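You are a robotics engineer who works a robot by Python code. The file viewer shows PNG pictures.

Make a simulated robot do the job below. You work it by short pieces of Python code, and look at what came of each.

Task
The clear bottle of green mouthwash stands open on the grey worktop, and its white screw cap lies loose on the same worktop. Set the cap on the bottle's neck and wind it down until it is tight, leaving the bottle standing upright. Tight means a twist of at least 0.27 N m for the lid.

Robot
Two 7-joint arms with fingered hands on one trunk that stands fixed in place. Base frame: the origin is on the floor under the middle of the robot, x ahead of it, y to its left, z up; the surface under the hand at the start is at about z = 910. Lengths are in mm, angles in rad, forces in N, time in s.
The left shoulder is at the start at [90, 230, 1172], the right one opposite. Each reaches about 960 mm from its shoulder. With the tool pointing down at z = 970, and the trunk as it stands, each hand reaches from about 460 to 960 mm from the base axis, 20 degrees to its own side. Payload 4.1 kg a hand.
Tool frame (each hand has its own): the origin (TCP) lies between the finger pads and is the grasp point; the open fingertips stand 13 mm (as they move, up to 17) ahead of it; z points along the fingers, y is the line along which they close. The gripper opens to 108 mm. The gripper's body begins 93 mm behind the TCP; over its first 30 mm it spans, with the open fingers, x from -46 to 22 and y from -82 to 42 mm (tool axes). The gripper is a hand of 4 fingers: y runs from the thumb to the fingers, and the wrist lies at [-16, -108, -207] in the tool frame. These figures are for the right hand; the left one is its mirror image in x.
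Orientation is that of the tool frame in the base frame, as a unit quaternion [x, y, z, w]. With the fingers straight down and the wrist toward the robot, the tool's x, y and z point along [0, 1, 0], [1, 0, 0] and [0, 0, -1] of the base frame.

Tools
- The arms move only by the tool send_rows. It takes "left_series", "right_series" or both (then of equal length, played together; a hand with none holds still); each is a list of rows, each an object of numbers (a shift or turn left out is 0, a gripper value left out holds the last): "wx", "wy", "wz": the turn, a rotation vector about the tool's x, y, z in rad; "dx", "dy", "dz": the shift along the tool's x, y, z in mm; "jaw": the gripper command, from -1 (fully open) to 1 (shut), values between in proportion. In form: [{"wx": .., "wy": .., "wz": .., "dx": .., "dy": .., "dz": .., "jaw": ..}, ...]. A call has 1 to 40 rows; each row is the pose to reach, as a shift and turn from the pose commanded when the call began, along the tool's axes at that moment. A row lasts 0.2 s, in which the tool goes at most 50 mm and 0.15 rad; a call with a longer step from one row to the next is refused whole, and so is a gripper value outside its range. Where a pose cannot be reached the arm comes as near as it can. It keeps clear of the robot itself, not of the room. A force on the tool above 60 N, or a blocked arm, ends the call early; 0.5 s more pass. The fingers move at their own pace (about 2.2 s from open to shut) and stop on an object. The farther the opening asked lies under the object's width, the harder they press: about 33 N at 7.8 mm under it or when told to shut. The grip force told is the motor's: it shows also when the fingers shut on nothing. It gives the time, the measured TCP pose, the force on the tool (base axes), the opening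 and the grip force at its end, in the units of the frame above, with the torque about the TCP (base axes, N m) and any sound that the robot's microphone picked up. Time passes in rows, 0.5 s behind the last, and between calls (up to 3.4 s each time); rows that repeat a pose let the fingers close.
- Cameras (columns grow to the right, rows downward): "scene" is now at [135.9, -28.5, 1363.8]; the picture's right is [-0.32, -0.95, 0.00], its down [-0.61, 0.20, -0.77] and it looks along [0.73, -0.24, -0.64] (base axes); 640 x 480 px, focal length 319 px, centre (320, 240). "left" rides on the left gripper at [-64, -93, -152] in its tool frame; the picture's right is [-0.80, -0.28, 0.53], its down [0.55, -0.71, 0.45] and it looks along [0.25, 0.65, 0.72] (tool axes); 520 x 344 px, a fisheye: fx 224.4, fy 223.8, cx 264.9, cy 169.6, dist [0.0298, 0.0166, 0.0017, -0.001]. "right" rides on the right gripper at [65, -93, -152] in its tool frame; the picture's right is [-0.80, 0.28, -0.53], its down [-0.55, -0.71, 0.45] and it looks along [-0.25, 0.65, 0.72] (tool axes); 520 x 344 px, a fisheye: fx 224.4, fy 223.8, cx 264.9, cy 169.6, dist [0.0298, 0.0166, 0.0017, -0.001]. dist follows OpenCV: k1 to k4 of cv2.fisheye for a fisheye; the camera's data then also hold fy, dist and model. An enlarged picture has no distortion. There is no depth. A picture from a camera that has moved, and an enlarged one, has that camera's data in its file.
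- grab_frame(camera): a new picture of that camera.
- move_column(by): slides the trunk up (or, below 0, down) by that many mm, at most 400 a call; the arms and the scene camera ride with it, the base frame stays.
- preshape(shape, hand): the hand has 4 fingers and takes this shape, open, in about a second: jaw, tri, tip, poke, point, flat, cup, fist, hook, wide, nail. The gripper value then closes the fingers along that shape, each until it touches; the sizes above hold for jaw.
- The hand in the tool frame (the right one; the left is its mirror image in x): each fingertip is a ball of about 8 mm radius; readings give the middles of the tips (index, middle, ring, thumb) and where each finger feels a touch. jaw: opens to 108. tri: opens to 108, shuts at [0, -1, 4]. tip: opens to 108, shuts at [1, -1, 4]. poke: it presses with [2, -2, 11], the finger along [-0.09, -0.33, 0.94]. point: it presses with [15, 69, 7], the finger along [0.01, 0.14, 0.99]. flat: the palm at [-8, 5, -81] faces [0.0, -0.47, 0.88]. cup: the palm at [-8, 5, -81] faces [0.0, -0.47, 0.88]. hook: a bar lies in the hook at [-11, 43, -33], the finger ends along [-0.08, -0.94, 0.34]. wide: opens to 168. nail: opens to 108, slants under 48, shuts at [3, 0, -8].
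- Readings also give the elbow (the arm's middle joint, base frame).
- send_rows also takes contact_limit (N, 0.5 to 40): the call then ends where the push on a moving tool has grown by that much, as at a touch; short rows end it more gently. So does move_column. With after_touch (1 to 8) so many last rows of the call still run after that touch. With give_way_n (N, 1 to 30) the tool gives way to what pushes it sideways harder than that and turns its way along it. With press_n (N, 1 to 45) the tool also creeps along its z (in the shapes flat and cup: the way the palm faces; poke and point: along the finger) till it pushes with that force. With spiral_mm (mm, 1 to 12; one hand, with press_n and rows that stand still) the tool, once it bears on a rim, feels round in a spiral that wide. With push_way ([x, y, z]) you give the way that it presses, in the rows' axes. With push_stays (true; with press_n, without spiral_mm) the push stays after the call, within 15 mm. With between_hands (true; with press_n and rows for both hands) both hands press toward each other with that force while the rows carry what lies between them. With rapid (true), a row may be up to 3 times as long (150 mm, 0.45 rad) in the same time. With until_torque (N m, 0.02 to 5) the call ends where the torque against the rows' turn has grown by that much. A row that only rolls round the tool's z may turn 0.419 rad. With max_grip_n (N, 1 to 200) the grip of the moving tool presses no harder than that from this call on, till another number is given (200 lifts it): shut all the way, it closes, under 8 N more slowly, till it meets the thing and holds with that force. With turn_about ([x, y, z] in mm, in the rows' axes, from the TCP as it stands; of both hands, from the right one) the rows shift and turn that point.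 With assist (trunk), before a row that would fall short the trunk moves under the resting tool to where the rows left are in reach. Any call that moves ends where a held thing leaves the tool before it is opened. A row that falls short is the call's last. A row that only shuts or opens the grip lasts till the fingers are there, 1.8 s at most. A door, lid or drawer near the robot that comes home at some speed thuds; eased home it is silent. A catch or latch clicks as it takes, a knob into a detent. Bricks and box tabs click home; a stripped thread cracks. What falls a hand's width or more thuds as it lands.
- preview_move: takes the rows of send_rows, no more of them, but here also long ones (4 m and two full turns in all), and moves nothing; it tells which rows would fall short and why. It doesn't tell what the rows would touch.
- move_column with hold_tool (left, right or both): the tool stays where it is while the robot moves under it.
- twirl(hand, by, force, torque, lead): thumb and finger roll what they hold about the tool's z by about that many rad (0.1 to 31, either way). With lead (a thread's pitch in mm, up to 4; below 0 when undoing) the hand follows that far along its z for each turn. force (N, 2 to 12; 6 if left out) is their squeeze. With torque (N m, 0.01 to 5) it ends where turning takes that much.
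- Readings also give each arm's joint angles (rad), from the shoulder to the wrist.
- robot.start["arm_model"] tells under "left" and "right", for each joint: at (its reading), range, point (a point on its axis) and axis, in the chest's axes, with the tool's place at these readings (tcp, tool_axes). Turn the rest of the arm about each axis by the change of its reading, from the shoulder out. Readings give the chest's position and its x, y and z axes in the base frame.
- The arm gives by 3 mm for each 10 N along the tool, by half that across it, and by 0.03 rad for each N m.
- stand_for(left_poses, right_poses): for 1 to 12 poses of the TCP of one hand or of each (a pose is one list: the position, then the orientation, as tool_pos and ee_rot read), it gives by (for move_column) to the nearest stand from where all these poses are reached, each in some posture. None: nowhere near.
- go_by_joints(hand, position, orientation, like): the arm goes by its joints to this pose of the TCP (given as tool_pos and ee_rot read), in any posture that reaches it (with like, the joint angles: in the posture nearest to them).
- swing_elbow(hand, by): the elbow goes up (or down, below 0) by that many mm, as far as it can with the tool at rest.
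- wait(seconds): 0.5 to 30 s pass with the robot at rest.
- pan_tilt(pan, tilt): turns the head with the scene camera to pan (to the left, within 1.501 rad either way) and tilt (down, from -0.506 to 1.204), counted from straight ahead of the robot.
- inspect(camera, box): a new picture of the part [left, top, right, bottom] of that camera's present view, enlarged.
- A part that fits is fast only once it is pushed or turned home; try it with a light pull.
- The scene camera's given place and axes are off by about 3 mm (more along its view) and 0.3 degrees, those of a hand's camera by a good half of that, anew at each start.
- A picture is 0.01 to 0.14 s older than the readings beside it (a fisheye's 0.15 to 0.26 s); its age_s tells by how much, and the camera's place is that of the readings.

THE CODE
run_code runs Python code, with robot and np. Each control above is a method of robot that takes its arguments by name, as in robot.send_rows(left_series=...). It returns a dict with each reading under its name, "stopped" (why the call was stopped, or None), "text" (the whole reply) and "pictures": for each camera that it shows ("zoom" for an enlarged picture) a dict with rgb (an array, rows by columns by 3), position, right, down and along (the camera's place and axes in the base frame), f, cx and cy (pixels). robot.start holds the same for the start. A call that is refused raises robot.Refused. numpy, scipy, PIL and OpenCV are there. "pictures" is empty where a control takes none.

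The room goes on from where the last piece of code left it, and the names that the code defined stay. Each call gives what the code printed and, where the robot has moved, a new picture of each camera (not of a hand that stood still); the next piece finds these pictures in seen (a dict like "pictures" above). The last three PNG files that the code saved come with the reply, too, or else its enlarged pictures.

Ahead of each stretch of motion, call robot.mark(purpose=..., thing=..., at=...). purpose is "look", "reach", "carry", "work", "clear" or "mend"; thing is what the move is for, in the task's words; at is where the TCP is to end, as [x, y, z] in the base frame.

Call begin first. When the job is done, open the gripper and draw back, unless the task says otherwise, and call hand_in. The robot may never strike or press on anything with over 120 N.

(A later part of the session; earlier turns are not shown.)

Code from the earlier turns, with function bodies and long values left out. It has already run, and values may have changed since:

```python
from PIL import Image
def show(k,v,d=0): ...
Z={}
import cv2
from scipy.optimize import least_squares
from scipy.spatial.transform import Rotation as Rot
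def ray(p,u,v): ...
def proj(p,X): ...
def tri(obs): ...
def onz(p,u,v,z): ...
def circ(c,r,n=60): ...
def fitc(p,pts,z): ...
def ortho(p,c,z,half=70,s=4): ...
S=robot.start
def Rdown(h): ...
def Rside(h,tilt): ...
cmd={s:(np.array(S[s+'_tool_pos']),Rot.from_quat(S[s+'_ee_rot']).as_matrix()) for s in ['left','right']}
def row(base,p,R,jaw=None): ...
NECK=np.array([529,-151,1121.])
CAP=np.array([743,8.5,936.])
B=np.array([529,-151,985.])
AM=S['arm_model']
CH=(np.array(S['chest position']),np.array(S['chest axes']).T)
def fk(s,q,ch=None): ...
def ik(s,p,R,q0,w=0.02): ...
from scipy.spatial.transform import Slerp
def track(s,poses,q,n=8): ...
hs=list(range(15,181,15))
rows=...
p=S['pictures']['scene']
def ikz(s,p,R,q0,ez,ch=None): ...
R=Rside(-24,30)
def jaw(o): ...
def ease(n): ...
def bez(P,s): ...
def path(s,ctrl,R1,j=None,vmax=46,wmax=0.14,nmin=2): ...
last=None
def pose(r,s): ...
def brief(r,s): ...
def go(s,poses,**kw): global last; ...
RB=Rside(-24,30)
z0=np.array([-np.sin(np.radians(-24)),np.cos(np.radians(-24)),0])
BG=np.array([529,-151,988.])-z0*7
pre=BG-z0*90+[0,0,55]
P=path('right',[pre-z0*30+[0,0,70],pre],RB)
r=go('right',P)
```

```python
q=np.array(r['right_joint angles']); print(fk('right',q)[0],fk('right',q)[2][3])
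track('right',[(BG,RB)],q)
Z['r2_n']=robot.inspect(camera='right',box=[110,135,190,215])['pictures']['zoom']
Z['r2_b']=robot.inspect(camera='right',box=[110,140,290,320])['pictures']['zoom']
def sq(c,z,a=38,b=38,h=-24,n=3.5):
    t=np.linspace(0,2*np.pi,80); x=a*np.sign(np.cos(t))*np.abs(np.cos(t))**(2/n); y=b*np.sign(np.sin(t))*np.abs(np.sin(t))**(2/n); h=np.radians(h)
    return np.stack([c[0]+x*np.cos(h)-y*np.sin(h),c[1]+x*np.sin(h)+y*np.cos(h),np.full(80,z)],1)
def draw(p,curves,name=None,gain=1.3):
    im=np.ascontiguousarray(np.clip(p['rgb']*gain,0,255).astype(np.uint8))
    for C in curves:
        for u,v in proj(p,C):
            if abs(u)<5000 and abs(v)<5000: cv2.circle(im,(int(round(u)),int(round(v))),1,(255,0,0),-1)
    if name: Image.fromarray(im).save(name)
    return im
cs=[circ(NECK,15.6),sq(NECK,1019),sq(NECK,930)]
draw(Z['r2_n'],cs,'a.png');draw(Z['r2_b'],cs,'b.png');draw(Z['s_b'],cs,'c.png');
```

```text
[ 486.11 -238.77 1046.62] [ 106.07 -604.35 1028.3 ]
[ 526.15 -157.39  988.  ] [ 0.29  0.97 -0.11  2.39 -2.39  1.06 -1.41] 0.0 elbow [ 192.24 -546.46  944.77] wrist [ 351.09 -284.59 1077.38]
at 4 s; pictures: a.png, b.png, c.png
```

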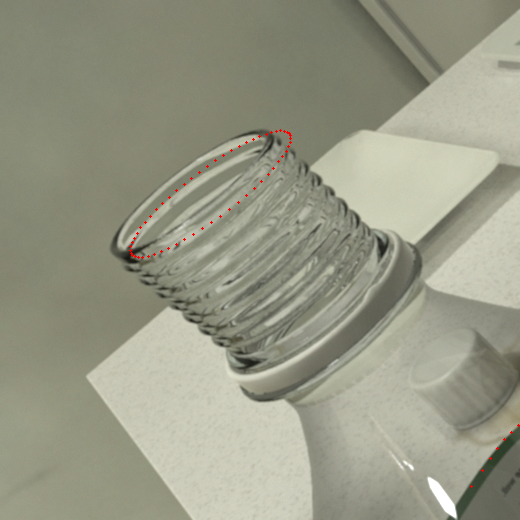

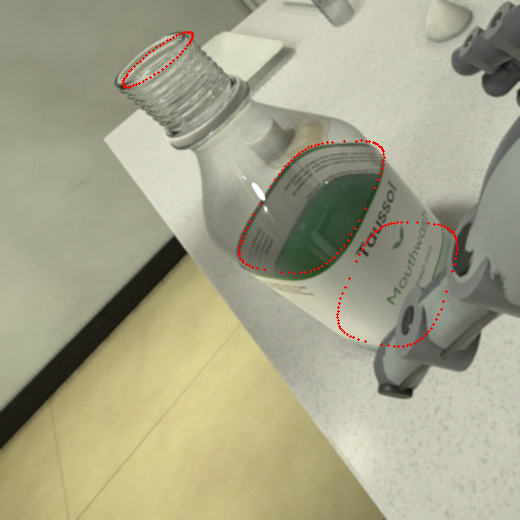

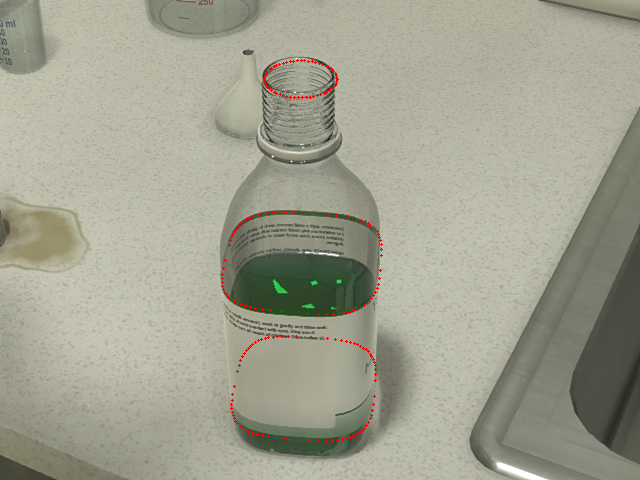

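```python
N2,res=tri([(Z['r2_n'],194,193),(Z['r_b'],281,151),(Z['l_b'],243,169),(Z['s_n'],309,146)]);print(N2,res)
print(tri([(Z['r2_n'],194,193),(Z['r_b'],281,151)]))
BG=np.array([N2[0],N2[1],988.])-z0*7
robot.mark(purpose='reach',thing='bottle of mouthwash',at=BG.round(1).tolist())
r=robot.swing_elbow(hand='right',by=90); brief(r,'right')
print(pose(r,'right')[0]-cmd['right'][0])
```

```text
[ 528.49 -150.23 1122.01] [np.float64(1.2635977738470596), np.float64(2.398270622014143), np.float64(1.4040525416777623), np.float64(1.172210850382416)]
(array([ 525.69, -152.33, 1123.28]), [np.float64(0.947872035389832), np.float64(0.9478720353899018)])
t 4.8 stopped None
right_tool_pos: [488.1, -239.7, 1043.5]
right_ee_rot: [0.726, 0.472, 0.419, -0.272]
right_contact_force: [-0.2, 0.2, -0.1]
right_torque: [0.04, 0.02, -0.04]
right_opening: 107.6
right_finger_force: 0.2
right_shape: jaw
right_fingertips: [[9.3, 61.0, 3.7], [-10.0, 62.8, 3.5], [-28.1, 61.7, -0.4], [-7.4, -61.2, 1.9]]
right_joint angles: [-0.016, 1.47, 0.176, 2.386, -2.066, 0.695, -1.321]
right_elbow: [96.4, -621.6, 1105.9]
chest position: [4.1, -1.4, 1139.8]
[-1.45 -0.09  0.5 ]
at 5 s; pictures: scene
```

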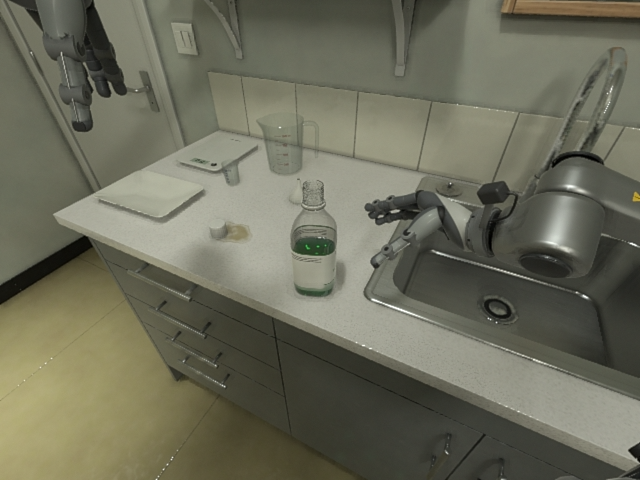

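```python
BG=np.array([527.7,-150.7,988.])-z0*7
cmd['right']=(pose(r,'right')[0],RB)
P=path('right',[BG-z0*40+[0,0,12],BG],RB,vmax=28)
print(len(P))
r=go('right',P)
Z['s3']=robot.inspect(camera='scene',box=[260,165,400,305])['pictures']['zoom']
```

```text
6
t 6.3 stopped None
right_tool_pos: [525.4, -154.9, 985.8]
right_ee_rot: [0.726, 0.472, 0.419, -0.272]
right_contact_force: [0.2, -0.1, -0.7]
right_torque: [-0.01, 0.03, 0.02]
right_opening: 107.6
right_finger_force: 0.1
right_shape: jaw
right_fingertips: [[9.3, 61.0, 3.7], [-10.0, 62.8, 3.5], [-28.1, 61.7, -0.4], [-7.4, -61.2, 1.9]]
right_joint angles: [0.356, 1.103, -0.223, 2.41, -2.421, 1.005, -1.246]
right_elbow: [202.9, -567.3, 989.1]
right joints allow a turn about the tool's z of: [5.411, -2.793]
chest position: [4.6, -0.9, 1140.2]
err [ 0.55  2.19 -2.2 ] [-0.0009, -0.0003, 0.0007]
at 6 s; pictures: scene, right, 030_zoom.png
```

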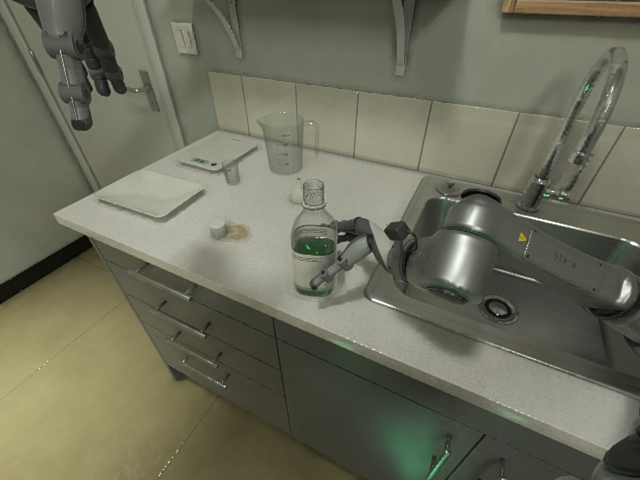

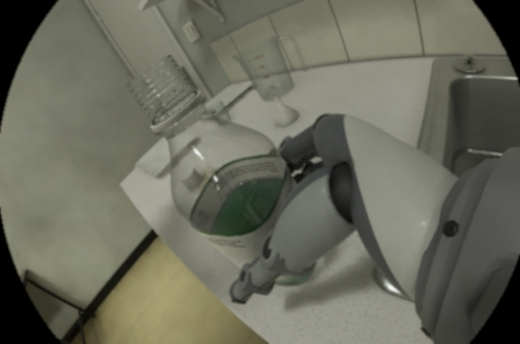

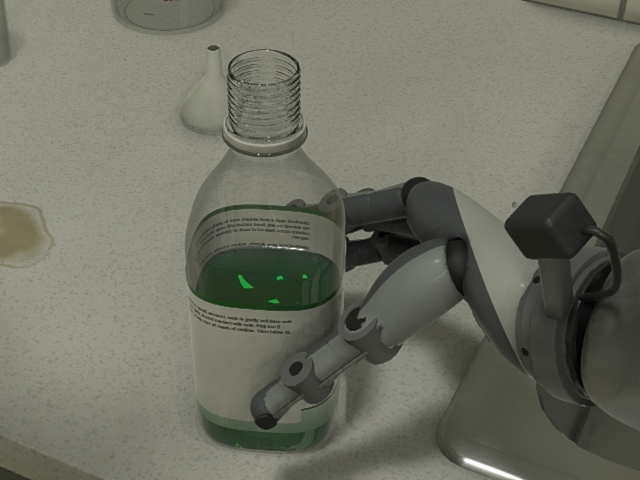

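```python
Z['r3_n']=robot.inspect(camera='right',box=[115,45,225,155])['pictures']['zoom']
robot.mark(purpose='reach',thing='bottle of mouthwash',at=BG.round(1).tolist())
r=go('right',[(*cmd['right'],1.0)],max_grip_n=20)
Z['r4_n']=robot.inspect(camera='right',box=[115,45,225,155])['pictures']['zoom']
Z['s4']=robot.inspect(camera='scene',box=[260,165,400,305])['pictures']['zoom']
```

```text
t 8.6 stopped None
right_tool_pos: [525.5, -155.3, 985.7]
right_ee_rot: [0.727, 0.472, 0.418, -0.271]
right_contact_force: [0.3, -1.7, 0.0]
right_mean force: [0.24, -0.14, 0.07]
right_torque: [0.0, 0.06, 0.01]
right_opening: 67.8
right_finger_force: 19.7
right_shape: jaw
right_fingertips: [[9.2, 43.5, 4.0], [-10.0, 42.7, 4.2], [-26.4, 42.4, -0.2], [-4.6, -41.8, 2.9]]
right_touch: [[8.9, 37.9, 4.7], [-9.4, 37.1, 4.7], [-26.8, 35.8, 0.8], [-4.0, -37.0, 2.8]]
right_joint angles: [0.356, 1.103, -0.222, 2.41, -2.419, 1.004, -1.248]
right_elbow: [202.9, -567.3, 989.1]
right joints allow a turn about the tool's z of: [5.411, -2.793]
chest position: [3.4, -1.1, 1139.0]
err [ 0.65  1.79 -2.3 ] [-0.0038, 0.0011, -0.0006]
at 9 s; pictures: scene, right, 032_zoom.png, 034_zoom.png, 035_zoom.png
```

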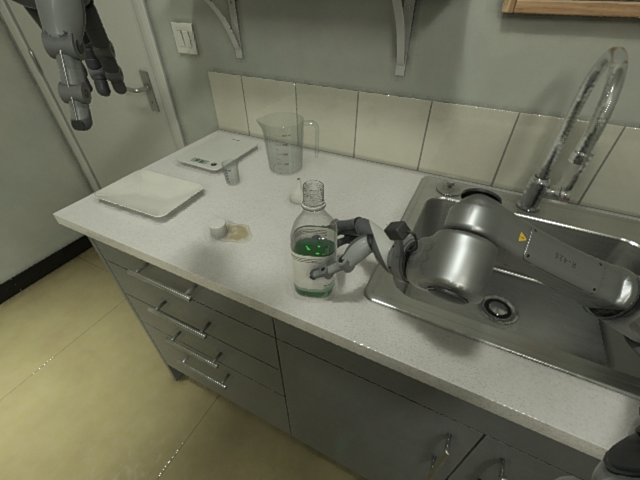

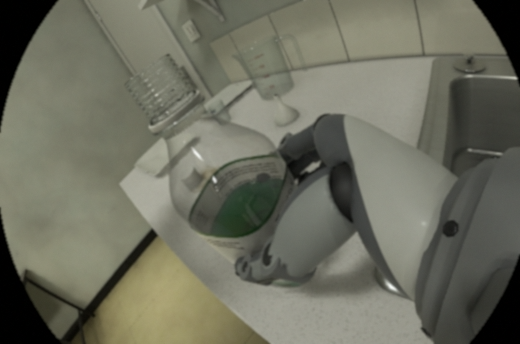

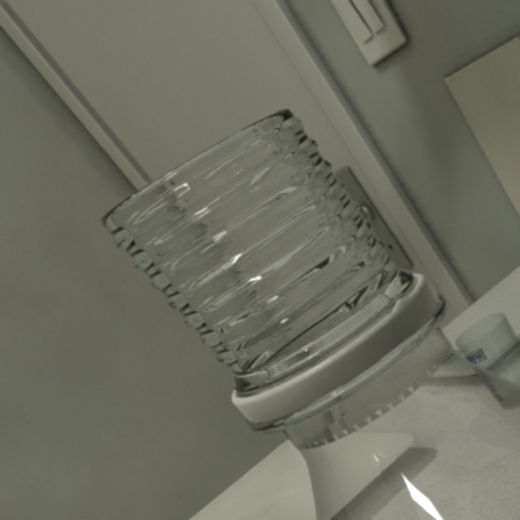

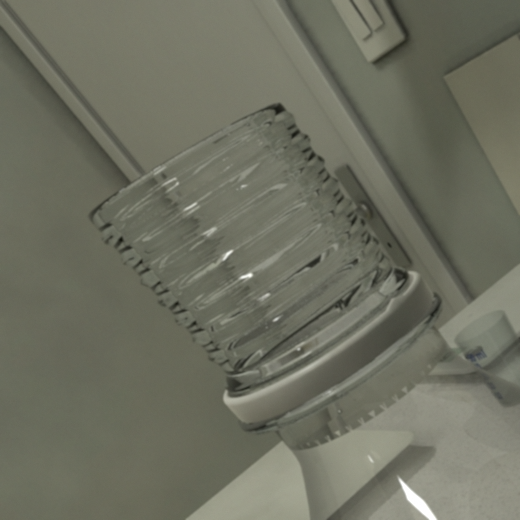

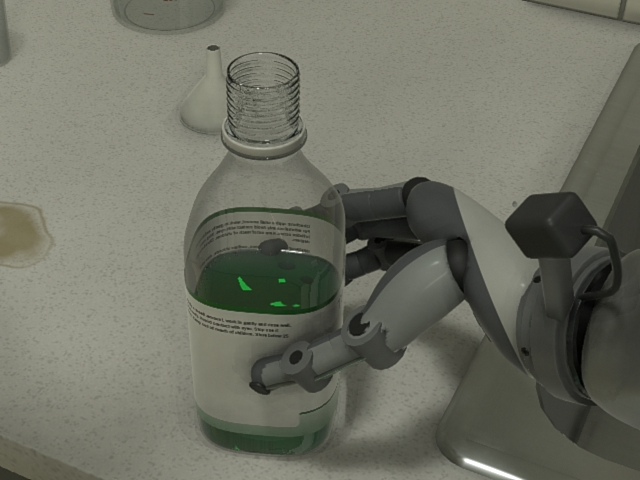

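```python
Z['l4_n']=robot.inspect(camera='left',box=[440,135,500,195])['pictures']['zoom']
Z['s4_n']=robot.inspect(camera='scene',box=[280,170,350,225])['pictures']['zoom']
CAP=np.array([742.5,9.0,936.])
robot.mark(purpose='reach',thing='white screw cap',at=[742.5,9.0,928.0])
r=robot.preshape(shape='tri',hand='left'); brief(r,'left')
cmd['left']=(pose(r,'left')[0],cmd['left'][1])
RC=Rdown(30)
P=path('left',[CAP+[-10,4,150],CAP+[0,0,42]],RC,j=jaw(66))
print(len(P),robot.preview_move(left_series=[row(cmd['left'],*p) for p in P])['text'])
r=go('left',P)
```

```text
t 9.5 stopped None
left_tool_pos: [545.6, 77.0, 1258.8]
left_ee_rot: [0.706, 0.708, 0.0, -0.002]
left_contact_force: [-0.6, -0.7, 0.1]
left_torque: [0.01, 0.04, -0.02]
left_opening: 105.4
left_finger_force: 0.1
left_shape: tri
left_fingertips: [[-10.3, 60.4, 4.6], [10.2, 60.7, 4.8], [27.2, -8.4, -55.6], [6.6, -61.2, 2.2]]
left_joint angles: [1.979, 0.995, -1.091, 1.676, -1.599, 1.707, -2.019]
left_elbow: [372.4, 402.1, 1367.9]
chest position: [3.3, -1.1, 1139.0]
13 every row is in reach
left fingertips at the last pose, as now bent (base frame): [[800.0, 31.0, 976.0], [790.0, 48.0, 976.0], [721.0, 29.0, 1035.0], [685.0, -15.0, 978.0]]
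t 13.4 stopped None
left_tool_pos: [741.7, 7.2, 979.8]
left_ee_rot: [0.502, 0.865, -0.002, 0.002]
left_contact_force: [-0.5, 0.5, 0.7]
left_torque: [-0.02, -0.02, 0.03]
left_opening: 64.6
left_finger_force: 0.0
left_shape: tri
left_fingertips: [[-9.0, 41.1, 4.7], [9.3, 40.3, 3.1], [26.4, -8.2, -60.1], [4.3, -40.5, 3.2]]
left_joint angles: [1.7, 0.494, -1.396, 1.143, -2.014, 1.51, -1.613]
left_elbow: [468.1, 253.9, 1227.4]
left joints allow a turn about the tool's z of: [1.047, -1.047]
chest position: [4.4, -1.7, 1138.4]
err [-0.8 -1.8  1.8] [-0.0055, -0.0015, -0.0045]
at 13 s; pictures: scene, left, 037_zoom.png, 038_zoom.png
```

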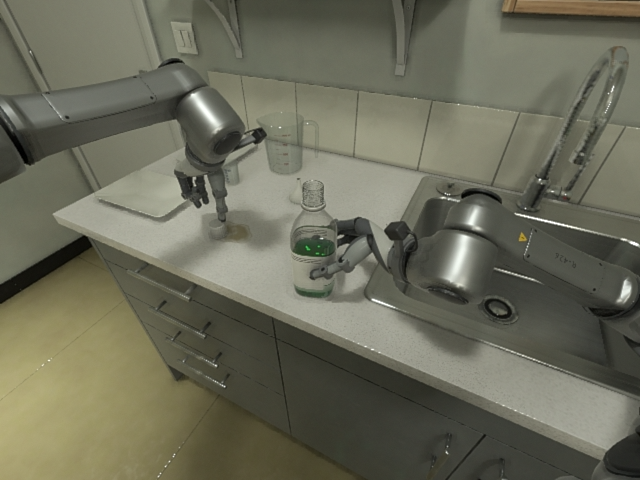

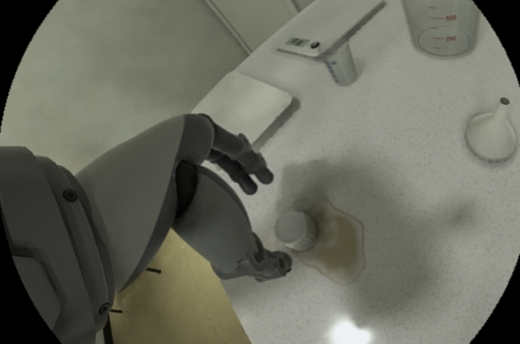

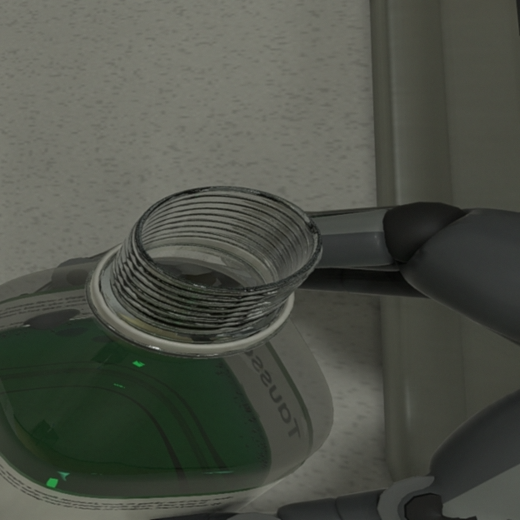

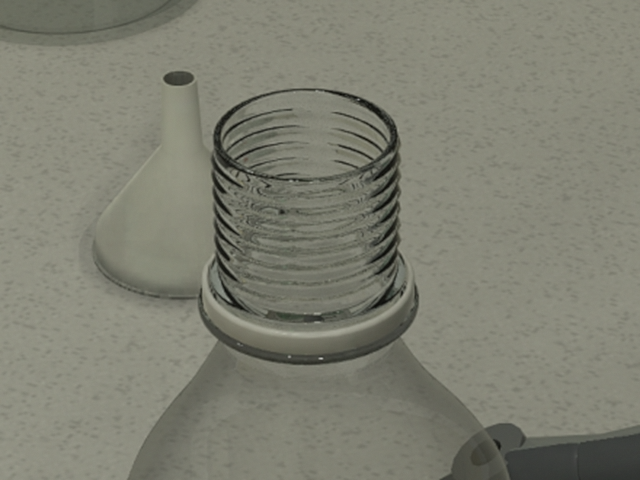

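```python
Z['l5_c']=robot.inspect(camera='left',box=[260,195,335,270])['pictures']['zoom']
Z['l5_w']=robot.inspect(camera='left',box=[210,140,370,300])['pictures']['zoom']
p,R=pose(r,'left'); tips=np.array(r['left_fingertips'])@R.T+p
draw(Z['l5_c'],[circ(CAP,17.2),circ([*CAP[:2],909],18.7)],'a.png')
def sph(p,c,rad):
    d=c-np.array(p['position']);d/=np.linalg.norm(d);a=np.cross(d,[0,0,1]);a/=np.linalg.norm(a);b=np.cross(d,a);t=np.linspace(0,2*np.pi,30)[:,None];return c+rad*(np.cos(t)*a+np.sin(t)*b)
draw(Z['l5_w'],[sph(Z['l5_w'],t,8) for t in tips],'b.png')
Image.fromarray(np.clip(Z['l5_c']['rgb']*1.5,0,255).astype(np.uint8)).save('c.png')
```

```text
at 13 s; pictures: a.png, b.png, c.png
```

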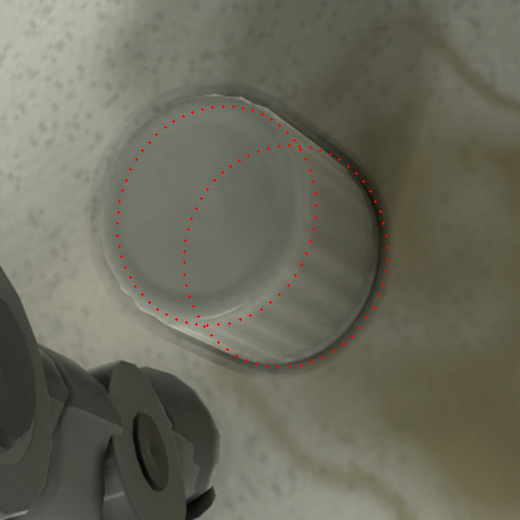

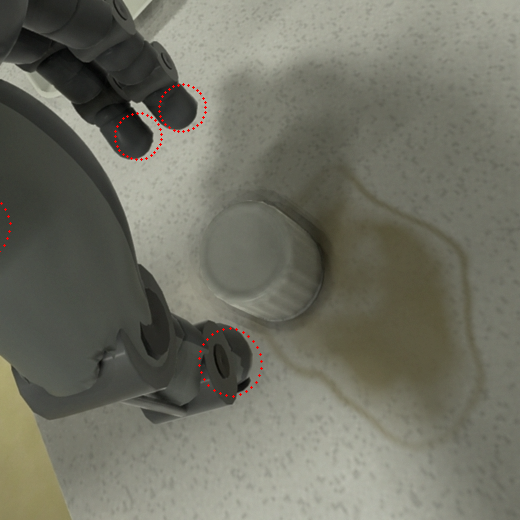

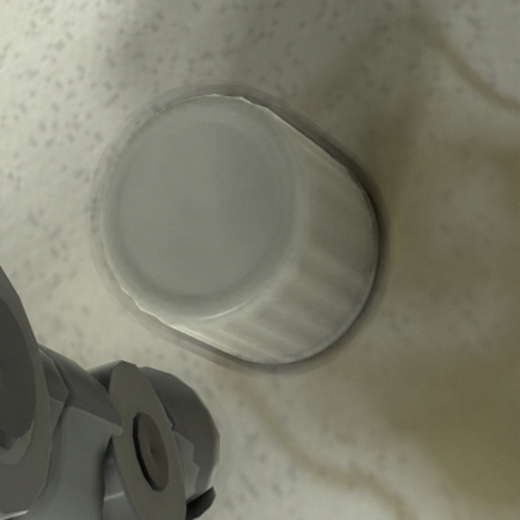

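```python
pz=Z['l5_c']
top=[(102,215),(112,270),(145,308),(125,150),(170,106),(220,96),(304,200),(285,268),(200,322)]
bot=[(275,364),(320,352),(360,312),(379,250),(370,205),(245,360)]
for zt in [934,936,938]: print(zt,fitc(pz,top,zt))
for zb in [908,910,912]: print(zb,fitc(pz,bot,zb))
print(tri([(pz,204,208),(Z['l_c'],219,251)]))
# tip offsets
pw=Z['l5_w']
for t,uv in zip(tips[:2],[(177,109),(132,137)]):
    o,d=ray(pw,*uv); e=o+d*((t-o)@d)-t; print('tip off',e, R.T@e)
print(onz(pw,177,109,tips[0][2])-tips[0],onz(pw,132,137,tips[1][2])-tips[1])
```

```text
934 (array([743.9 ,  12.41,  18.03]), np.float64(0.41749483447681257))
936 (array([743.4 ,  11.37,  17.84]), np.float64(0.41327558323006386))
938 (array([742.9 ,  10.32,  17.66]), np.float64(0.40905633224659255))
908 (array([743.04,  10.91,  18.83]), np.float64(0.09220656887668355))
910 (array([742.6 ,  10.  ,  18.66]), np.float64(0.09138292859789487))
912 (array([742.17,   9.09,  18.49]), np.float64(0.0905592870859202))
(array([742.93,   9.85, 937.94]), [np.float64(0.482801544391369), np.float64(0.482801544391203)])
tip off [-0.64  1.44  0.68] [ 1.56  0.16 -0.69]
tip off [-0.68  1.63  1.02] [ 1.75  0.22 -1.03]
[-0.26  1.92  0.  ] [-0.17  2.48  0.  ]
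at 13 s; pictures: none, as the robot has not moved
```

```python
cmd['left']=pose(r,'left')
G=np.array([742.6,8.6,929.5])
robot.mark(purpose='reach',thing='white screw cap',at=G.tolist())
P=path('left',[G],RC,j=jaw(58),vmax=20)
r=go('left',P+[P[-1],(G,RC,1.0)],max_grip_n=15)
Z['l6_c']=robot.inspect(camera='left',box=[210,150,330,270])['pictures']['zoom']
Z['s6_c']=robot.inspect(camera='scene',box=[180,195,260,255])['pictures']['zoom']
```

```text
t 16.2 stopped None
left_tool_pos: [743.1, 13.4, 929.5]
left_ee_rot: [0.498, 0.867, 0.002, 0.0]
left_contact_force: [-0.3, -0.3, -0.3]
left_mean force: [-0.15, -0.07, 0.11]
left_torque: [0.01, 0.0, 0.0]
left_opening: 30.4
left_finger_force: 8.7
left_shape: tri
left_fingertips: [[-10.0, 21.6, 3.9], [8.7, 17.9, 3.8], [26.8, -7.3, -61.4], [1.7, -25.9, 2.9]]
left_touch: [[-7.8, 15.2, 4.5], [6.1, 13.7, 4.2], -, [-0.5, -19.1, 2.3]]
left_joint angles: [1.642, 0.469, -1.435, 1.141, -2.056, 1.466, -1.567]
left_elbow: [471.9, 258.1, 1203.6]
left joints allow a turn about the tool's z of: [1.047, -1.047]
chest position: [4.3, -1.6, 1138.4]
err [0.5 4.8 0. ] [0.0035, -0.002, 0.0044]
at 16 s; pictures: scene, left, 046_zoom.png, 047_zoom.png
```

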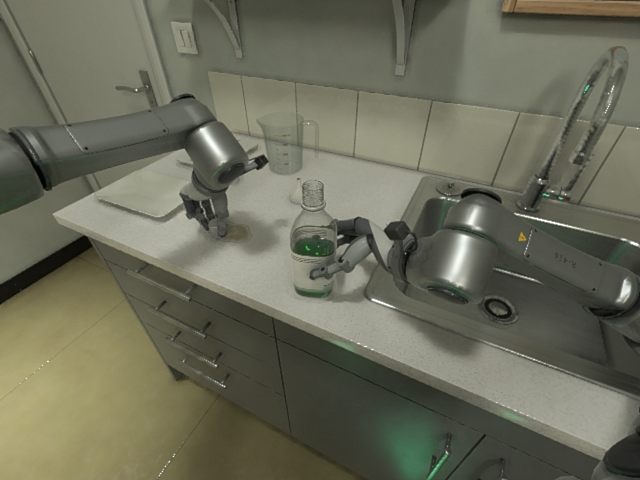

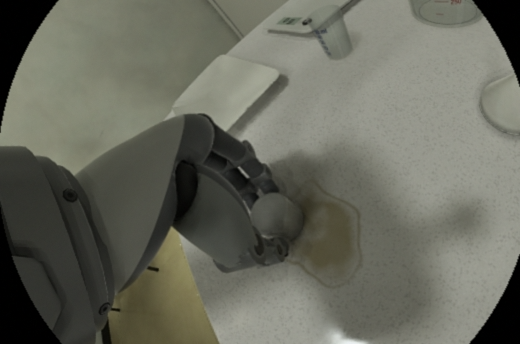

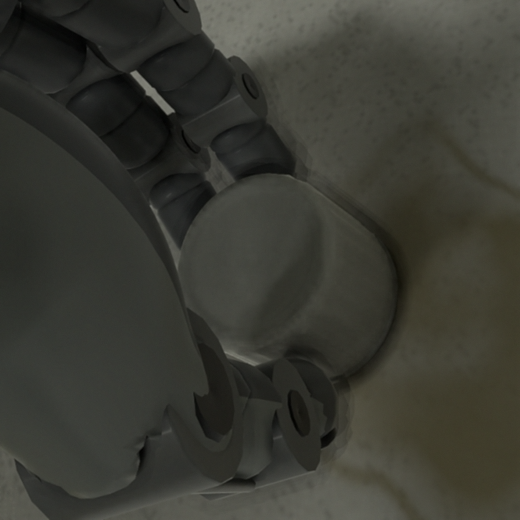

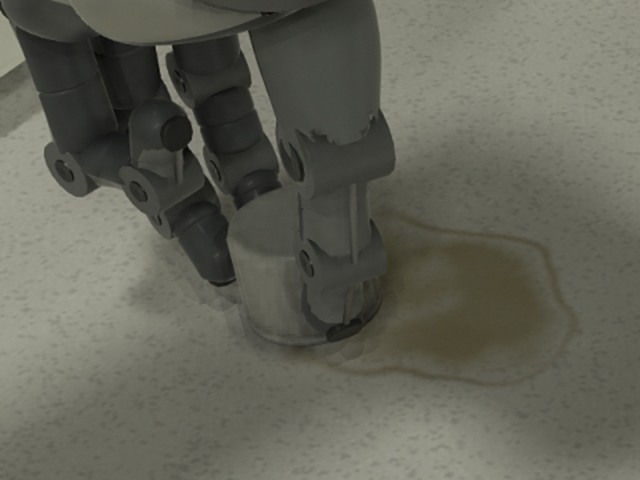

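```python
def circ3(T):
    T=np.array(T,float); s=least_squares(lambda q:np.hypot(*(T[:,:2]-q[:2]).T)-q[2],[0,0,17]); return s.x
print(circ3([[-7.8,15.2],[6.1,13.7],[-0.5,-19.1]]),circ3([[-10,21.6],[8.7,17.9],[1.7,-25.9]]))
N3,res=tri([(Z['r4_n'],185,160),(Z['l4_n'],227,241),(Z['s4_n'],306,135.5)]);print(N3,res)
cmd['left']=pose(r,'left')
RN=Rdown(75); off=np.array([-3.2,-2.0,0])
H=N3+[0,0,19.5+16]-RN@off
P=path('left',[cmd['left'][0]+[0,0,170],[630,-70,1215],H+[10,8,50],H],RN)
for p in P: print(p[0],np.hypot(*(p[0]-N3)[:2]).round())
rows=[row(cmd['left'],*p) for p in P]
hs=list(range(60,-91,-15))
print(len(P),hs,robot.preview_move(left_series=rows+[row(cmd['left'],H-[0,0,25],Rdown(h)) for h in hs])['text'])
```

```text
[-2.58 -1.62 17.61] [-5.03 -2.37 24.48]
[ 525.89 -148.75 1123.73] [np.float64(0.9011116003597417), np.float64(0.7508327238557438), np.float64(0.35316300422939695)]
[743.07  13.38 934.27] 271.0
[742.58  13.01 948.35] 270.0
[740.53  11.51 971.  ] 268.0
[ 735.39    7.73 1000.83] 261.0
[ 725.58    0.54 1035.63] 249.0
[ 710.04  -10.83 1072.54] 230.0
[ 688.59  -26.46 1108.33] 204.0
[ 662.08  -45.72 1139.98] 171.0
[ 632.2   -67.35 1164.95] 134.0
[ 601.23  -89.7  1181.44] 96.0
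[ 571.89 -110.81 1188.38] 60.0
[ 547.32 -128.47 1185.6 ] 30.0
[ 531.11 -140.19 1175.08] 10.0
[ 524.53 -145.05 1163.74] 4.0
[ 523.32 -145.99 1159.23] 4.0
15 [60, 45, 30, 15, 0, -15, -30, -45, -60, -75, -90] left hand would fall short: row 13, 14, 15, 25, 26 (row 13: the arm would meet the robot's body; short by 7.0 mm and 0.017 rad; another posture of the arm reaches the last pose; with assist the robot looks for a place from which the rows are in reach)
left fingertips at the last pose, as now bent (base frame): [[513.0, -170.0, 1131.0], [532.0, -166.0, 1131.0], [550.0, -140.0, 1196.0], [525.0, -122.0, 1132.0]]
at 16 s; pictures: scene
```

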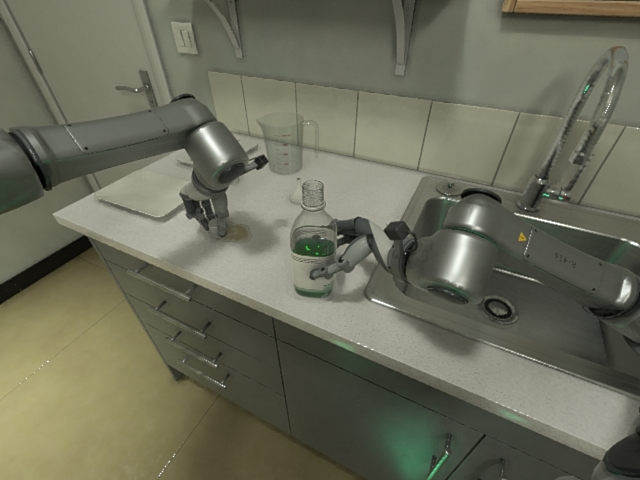

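```python
for h0 in [65,60,50]:
    RN=Rdown(h0); H=N3+[0,0,19.5+14]-RN@off
    P=path('left',[cmd['left'][0]+[0,0,170],[630,-70,1200],H+[14,10,35],H],RN)
    rows=[row(cmd['left'],*p) for p in P]
    hs=list(range(h0,-80,-10))
    print(h0,len(P),hs,robot.preview_move(left_series=rows+[row(cmd['left'],H-[0,0,25],Rdown(h)) for h in hs])['text'])
for p in P: print(p[0],np.hypot(*(p[0]-N3)[:2]).round())
```

```text
65 15 [65, 55, 45, 35, 25, 15, 5, -5, -15, -25, -35, -45, -55, -65, -75] left hand would fall short: row 30 (row 30: joint 7 at its end (1 is at the shoulder); short by 0.0 mm and 0.087 rad; another posture of the arm reaches the last pose; with assist the robot looks for a place from which the rows are in reach)
left fingertips at the last pose, as now bent (base frame): [[520.0, -172.0, 1129.0], [537.0, -163.0, 1129.0], [548.0, -133.0, 1194.0], [519.0, -122.0, 1130.0]]
60 15 [60, 50, 40, 30, 20, 10, 0, -10, -20, -30, -40, -50, -60, -70] every row is in reach
left fingertips at the last pose, as now bent (base frame): [[522.0, -172.0, 1129.0], [539.0, -162.0, 1129.0], [547.0, -131.0, 1194.0], [517.0, -123.0, 1130.0]]
50 15 [50, 40, 30, 20, 10, 0, -10, -20, -30, -40, -50, -60, -70] every row is in reach
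left fingertips at the last pose, as now bent (base frame): [[523.0, -171.0, 1129.0], [539.0, -161.0, 1129.0], [547.0, -131.0, 1194.0], [518.0, -122.0, 1130.0]]
[743.07  13.38 934.1 ] 271.0
[742.61  13.04 947.7 ] 270.0
[740.67  11.61 969.57] 268.0
[735.75   7.99 998.37] 262.0
[ 726.23    1.   1031.94] 250.0
[ 710.98  -10.19 1067.38] 231.0
[ 689.81  -25.68 1101.47] 205.0
[ 663.65  -44.77 1131.21] 173.0
[ 634.35  -66.08 1154.39] 136.0
[ 604.3   -87.88 1169.71] 99.0
[ 576.06 -108.29 1176.81] 64.0
[ 552.22 -125.46 1176.23] 35.0
[ 535.25 -137.63 1169.63] 15.0
[ 526.72 -143.74 1161.12] 5.0
[ 524.73 -145.16 1157.23] 4.0
at 16 s; pictures: scene
```

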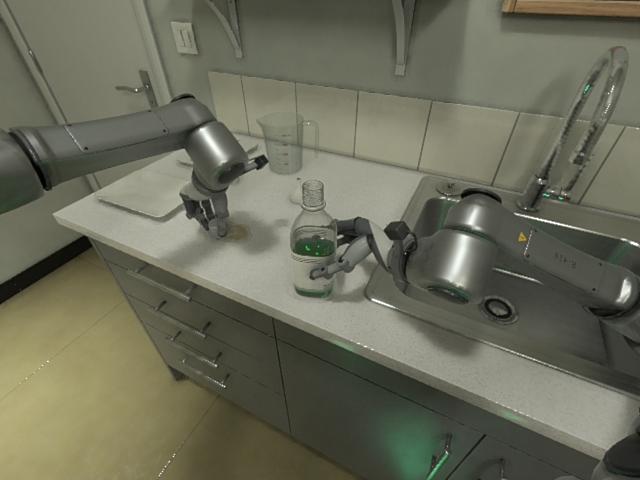

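```python
RN=Rdown(60); H=N3+[0,0,19.5+12]-RN@off
P=path('left',[cmd['left'][0]+[0,0,170],[630,-70,1200],H+[14,10,35],H],RN)
robot.mark(purpose='carry',thing='white screw cap',at=(H-[0,0,25]).round(1).tolist())
r=go('left',P+[P[-1]])
Z['r7']=robot.inspect(camera='right',box=[60,0,220,160])['pictures']['zoom']
Z['s7']=robot.inspect(camera='scene',box=[270,140,360,220])['pictures']['zoom']
Z['l7']=robot.inspect(camera='left',box=[230,165,350,285])['pictures']['zoom']
```

```text
t 19.9 stopped None
left_tool_pos: [525.1, -148.7, 1157.3]
left_ee_rot: [0.259, 0.966, 0.0, -0.002]
left_contact_force: [0.1, 0.2, -0.3]
left_torque: [-0.01, -0.01, 0.03]
left_opening: 26.7
left_finger_force: 15.3
left_shape: tri
left_fingertips: [[-9.0, 21.5, 4.0], [10.0, 17.2, 3.5], [27.6, -4.9, -71.7], [2.2, -24.1, 3.3]]
left_touch: [[-8.0, 16.3, 4.0], [6.3, 13.2, 3.4], -, [-0.2, -18.6, 3.2]]
left_joint angles: [2.375, 0.199, -1.792, 1.068, -1.138, 1.82, -0.984]
left_elbow: [349.9, 84.3, 1415.3]
left joints allow a turn about the tool's z of: [2.094, 0.0]
chest position: [5.3, -2.7, 1142.9]
err [ 0.98 -3.29  2.07] [0.001, 0.0039, -0.0003]
at 20 s; pictures: scene, left, 056_zoom.png, 057_zoom.png, 058_zoom.png
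```

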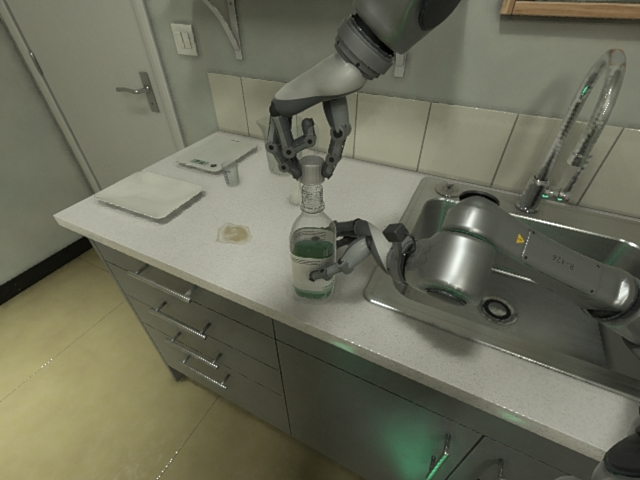

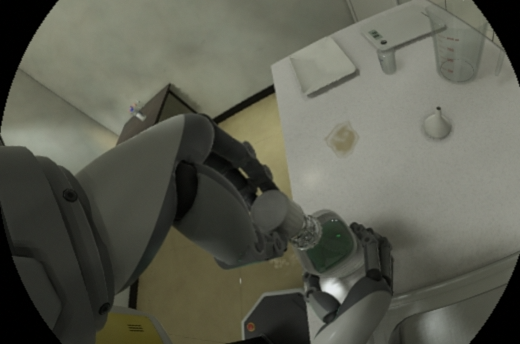

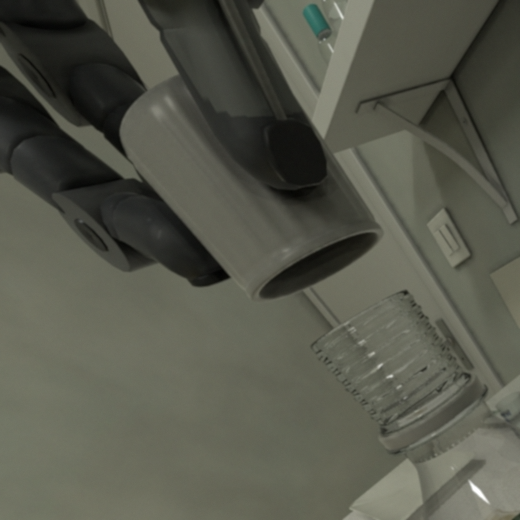

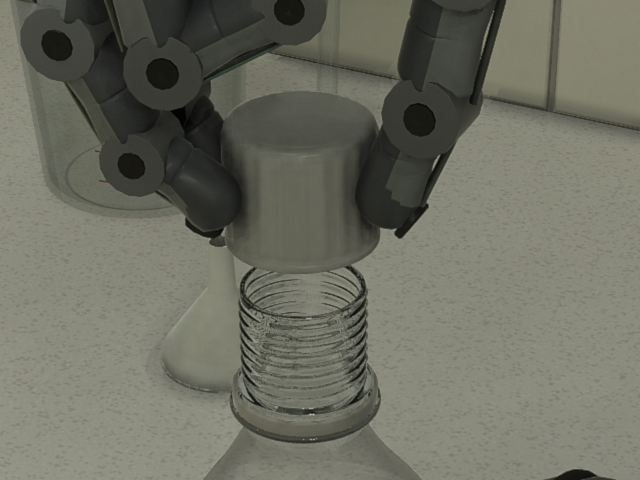

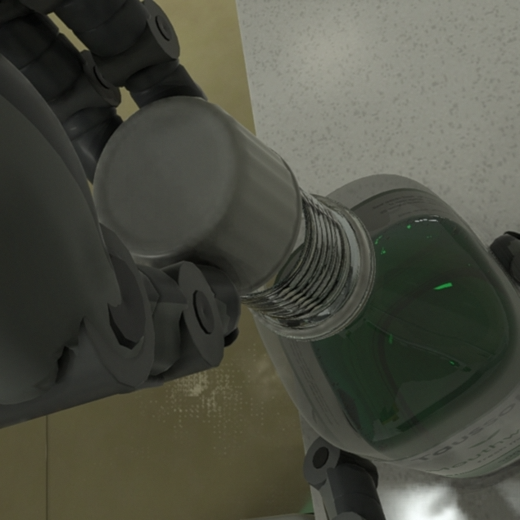

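```python
def level(p,c,half=40,s=6,zlo=-40,zhi=55,gain=1.5):
    d=c-np.array(p['position']); d[2]=0; d/=np.linalg.norm(d); a=np.array([d[1],-d[0],0])
    u=np.arange(-half*s,half*s)/s; w=np.arange(zhi*s,zlo*s,-1)/s
    U,W=np.meshgrid(u,w); X=c+U.reshape(-1,1)*a+W.reshape(-1,1)*np.array([0,0,1.])
    uv=proj(p,X).astype(np.float32)
    im=cv2.remap(p['rgb'],uv[:,0].reshape(U.shape),uv[:,1].reshape(U.shape),cv2.INTER_CUBIC)
    im=np.clip(im*gain,0,255).astype(np.uint8)
    for x in [-20,-10,0,10,20]:
        for z in range(zlo,zhi,2): cv2.circle(im,((x+half)*s,(zhi-z)*s),0 if z%10 else 2,(255,0,0),-1)
    print('right axis',a)
    return im
Image.fromarray(level(Z['r7'],N3,32,10,-35,50)).save('a.png')
Image.fromarray(level(Z['s7'],N3,32,10,-45,55)).save('b.png')
Image.fromarray(level(Z['l7'],N3,32,10,-65,65)).save('c.png')
print(last['right_tool_pos'],last['right_contact_force'])
```

```text
right axis [ 0.43 -0.9   0.  ]
right axis [-0.29 -0.96  0.  ]
right axis [1.   0.08 0.  ]
[525.8, -157.3, 984.7] [-0.7, -0.7, 0.4]
at 20 s; pictures: a.png, b.png, c.png
```

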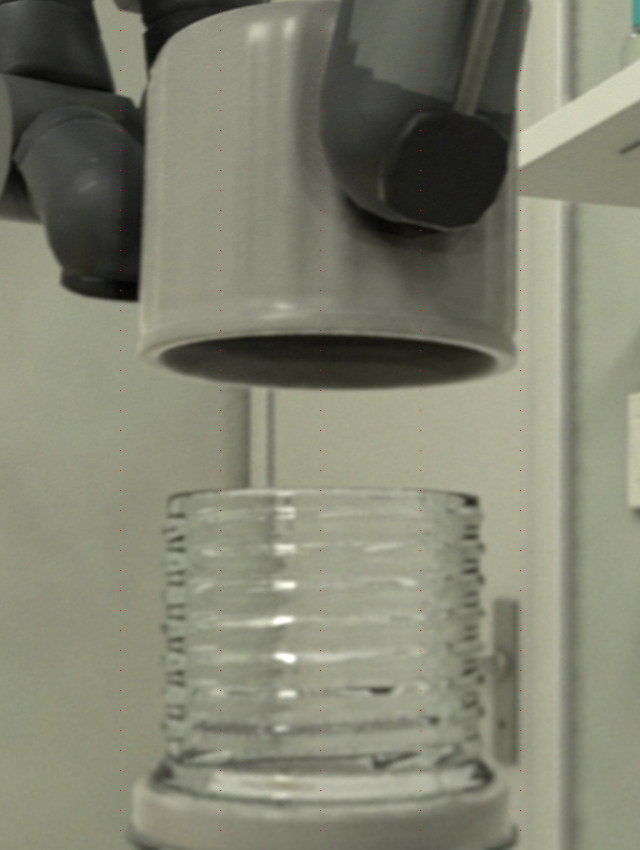

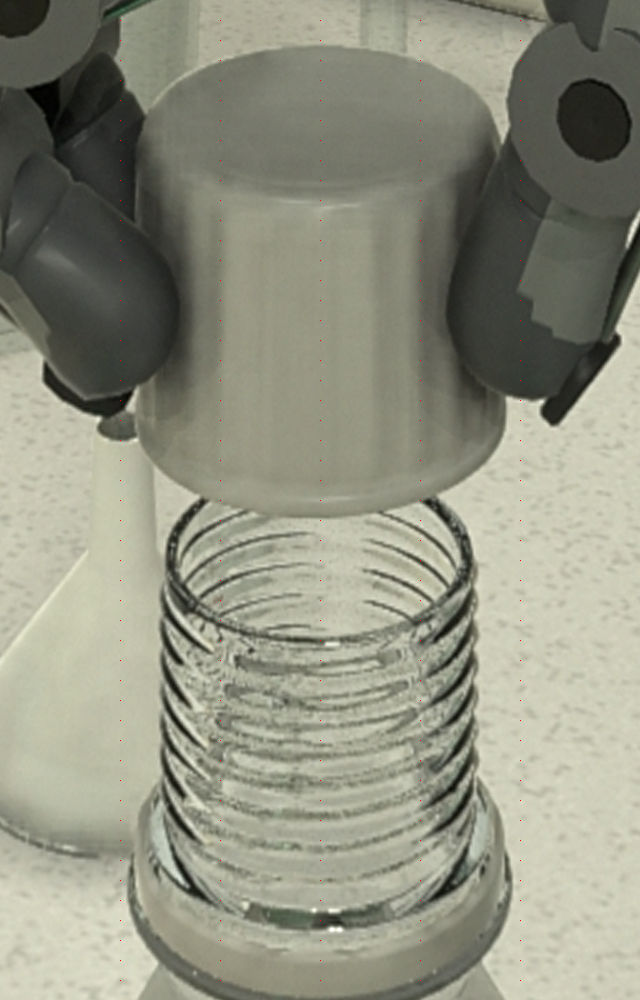

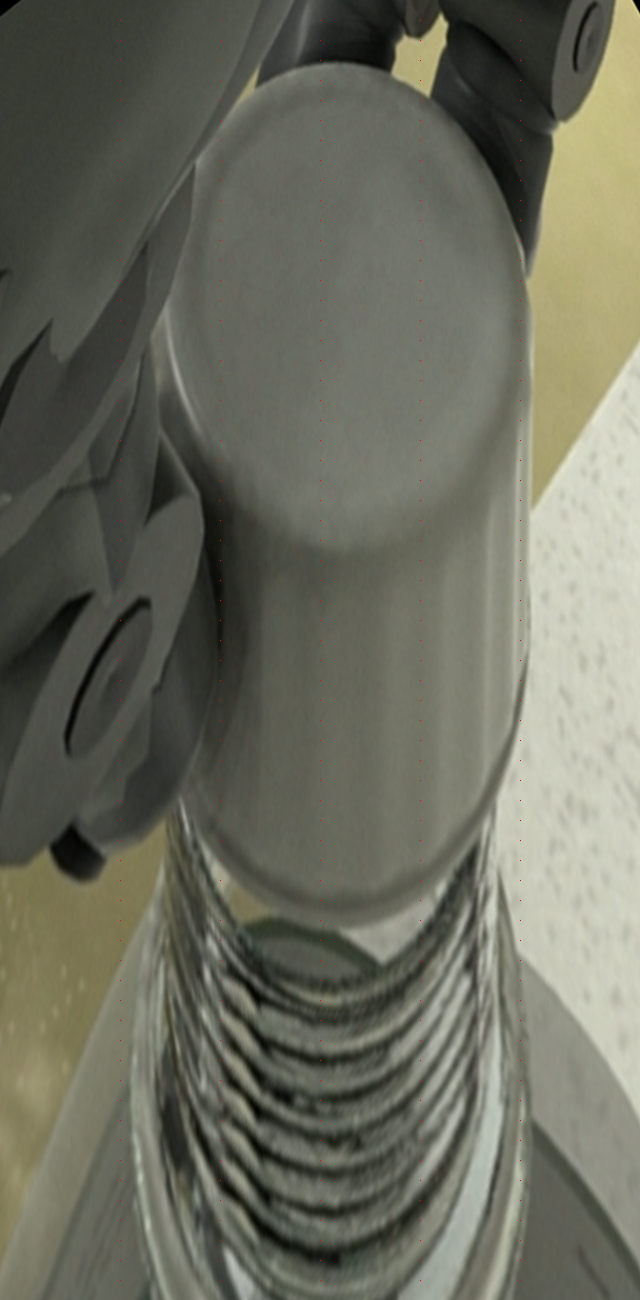

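```python
cmd['left']=pose(last,'left'); p7=cmd['left'][0].copy()
AX=p7[:2]+[-1.1,0.2]   # TCP xy for a centred cap at heading 60
T=np.array([*AX,p7[2]-12])
P=path('left',[T],RN,vmax=6,nmin=3)
r=go('left',P,contact_limit=4)
Z['r8']=robot.inspect(camera='right',box=[70,0,220,150])['pictures']['zoom']
Z['s8']=robot.inspect(camera='scene',box=[270,140,360,220])['pictures']['zoom']
Z['l8']=robot.inspect(camera='left',box=[230,165,350,285])['pictures']['zoom']
Image.fromarray(np.hstack([level(Z[k],N3,26,9,-50,35) for k in ['r8','s8','l8']])).save('a.png')
print(last['right_tool_pos'],last['right_contact_force'])
```

```text
t 21.2 stopped None
left_tool_pos: [523.6, -149.1, 1144.6]
left_ee_rot: [0.259, 0.966, 0.0, -0.002]
left_contact_force: [1.1, 0.6, 0.4]
left_torque: [-0.03, 0.0, -0.01]
left_opening: 26.7
left_finger_force: 15.2
left_shape: tri
left_fingertips: [[-9.0, 21.5, 4.0], [10.0, 17.2, 3.5], [27.6, -4.9, -71.7], [2.2, -24.1, 3.3]]
left_touch: [[-7.7, 17.6, 4.1], [6.0, 13.2, 3.8], -, [0.6, -18.0, 3.1]]
left_joint angles: [2.361, 0.195, -1.792, 1.093, -1.141, 1.805, -0.96]
left_elbow: [354.3, 82.8, 1411.4]
left joints allow a turn about the tool's z of: [2.094, 0.0]
chest position: [5.2, -2.7, 1142.9]
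err [-0.4 -0.6 -0.7] [0.001, 0.0039, -0.0003]
right axis [ 0.43 -0.9   0.  ]
right axis [-0.29 -0.96  0.  ]
right axis [1.   0.07 0.  ]
[525.7, -157.2, 984.7] [-0.8, -0.8, -0.4]
at 21 s; pictures: scene, left, a.png
```

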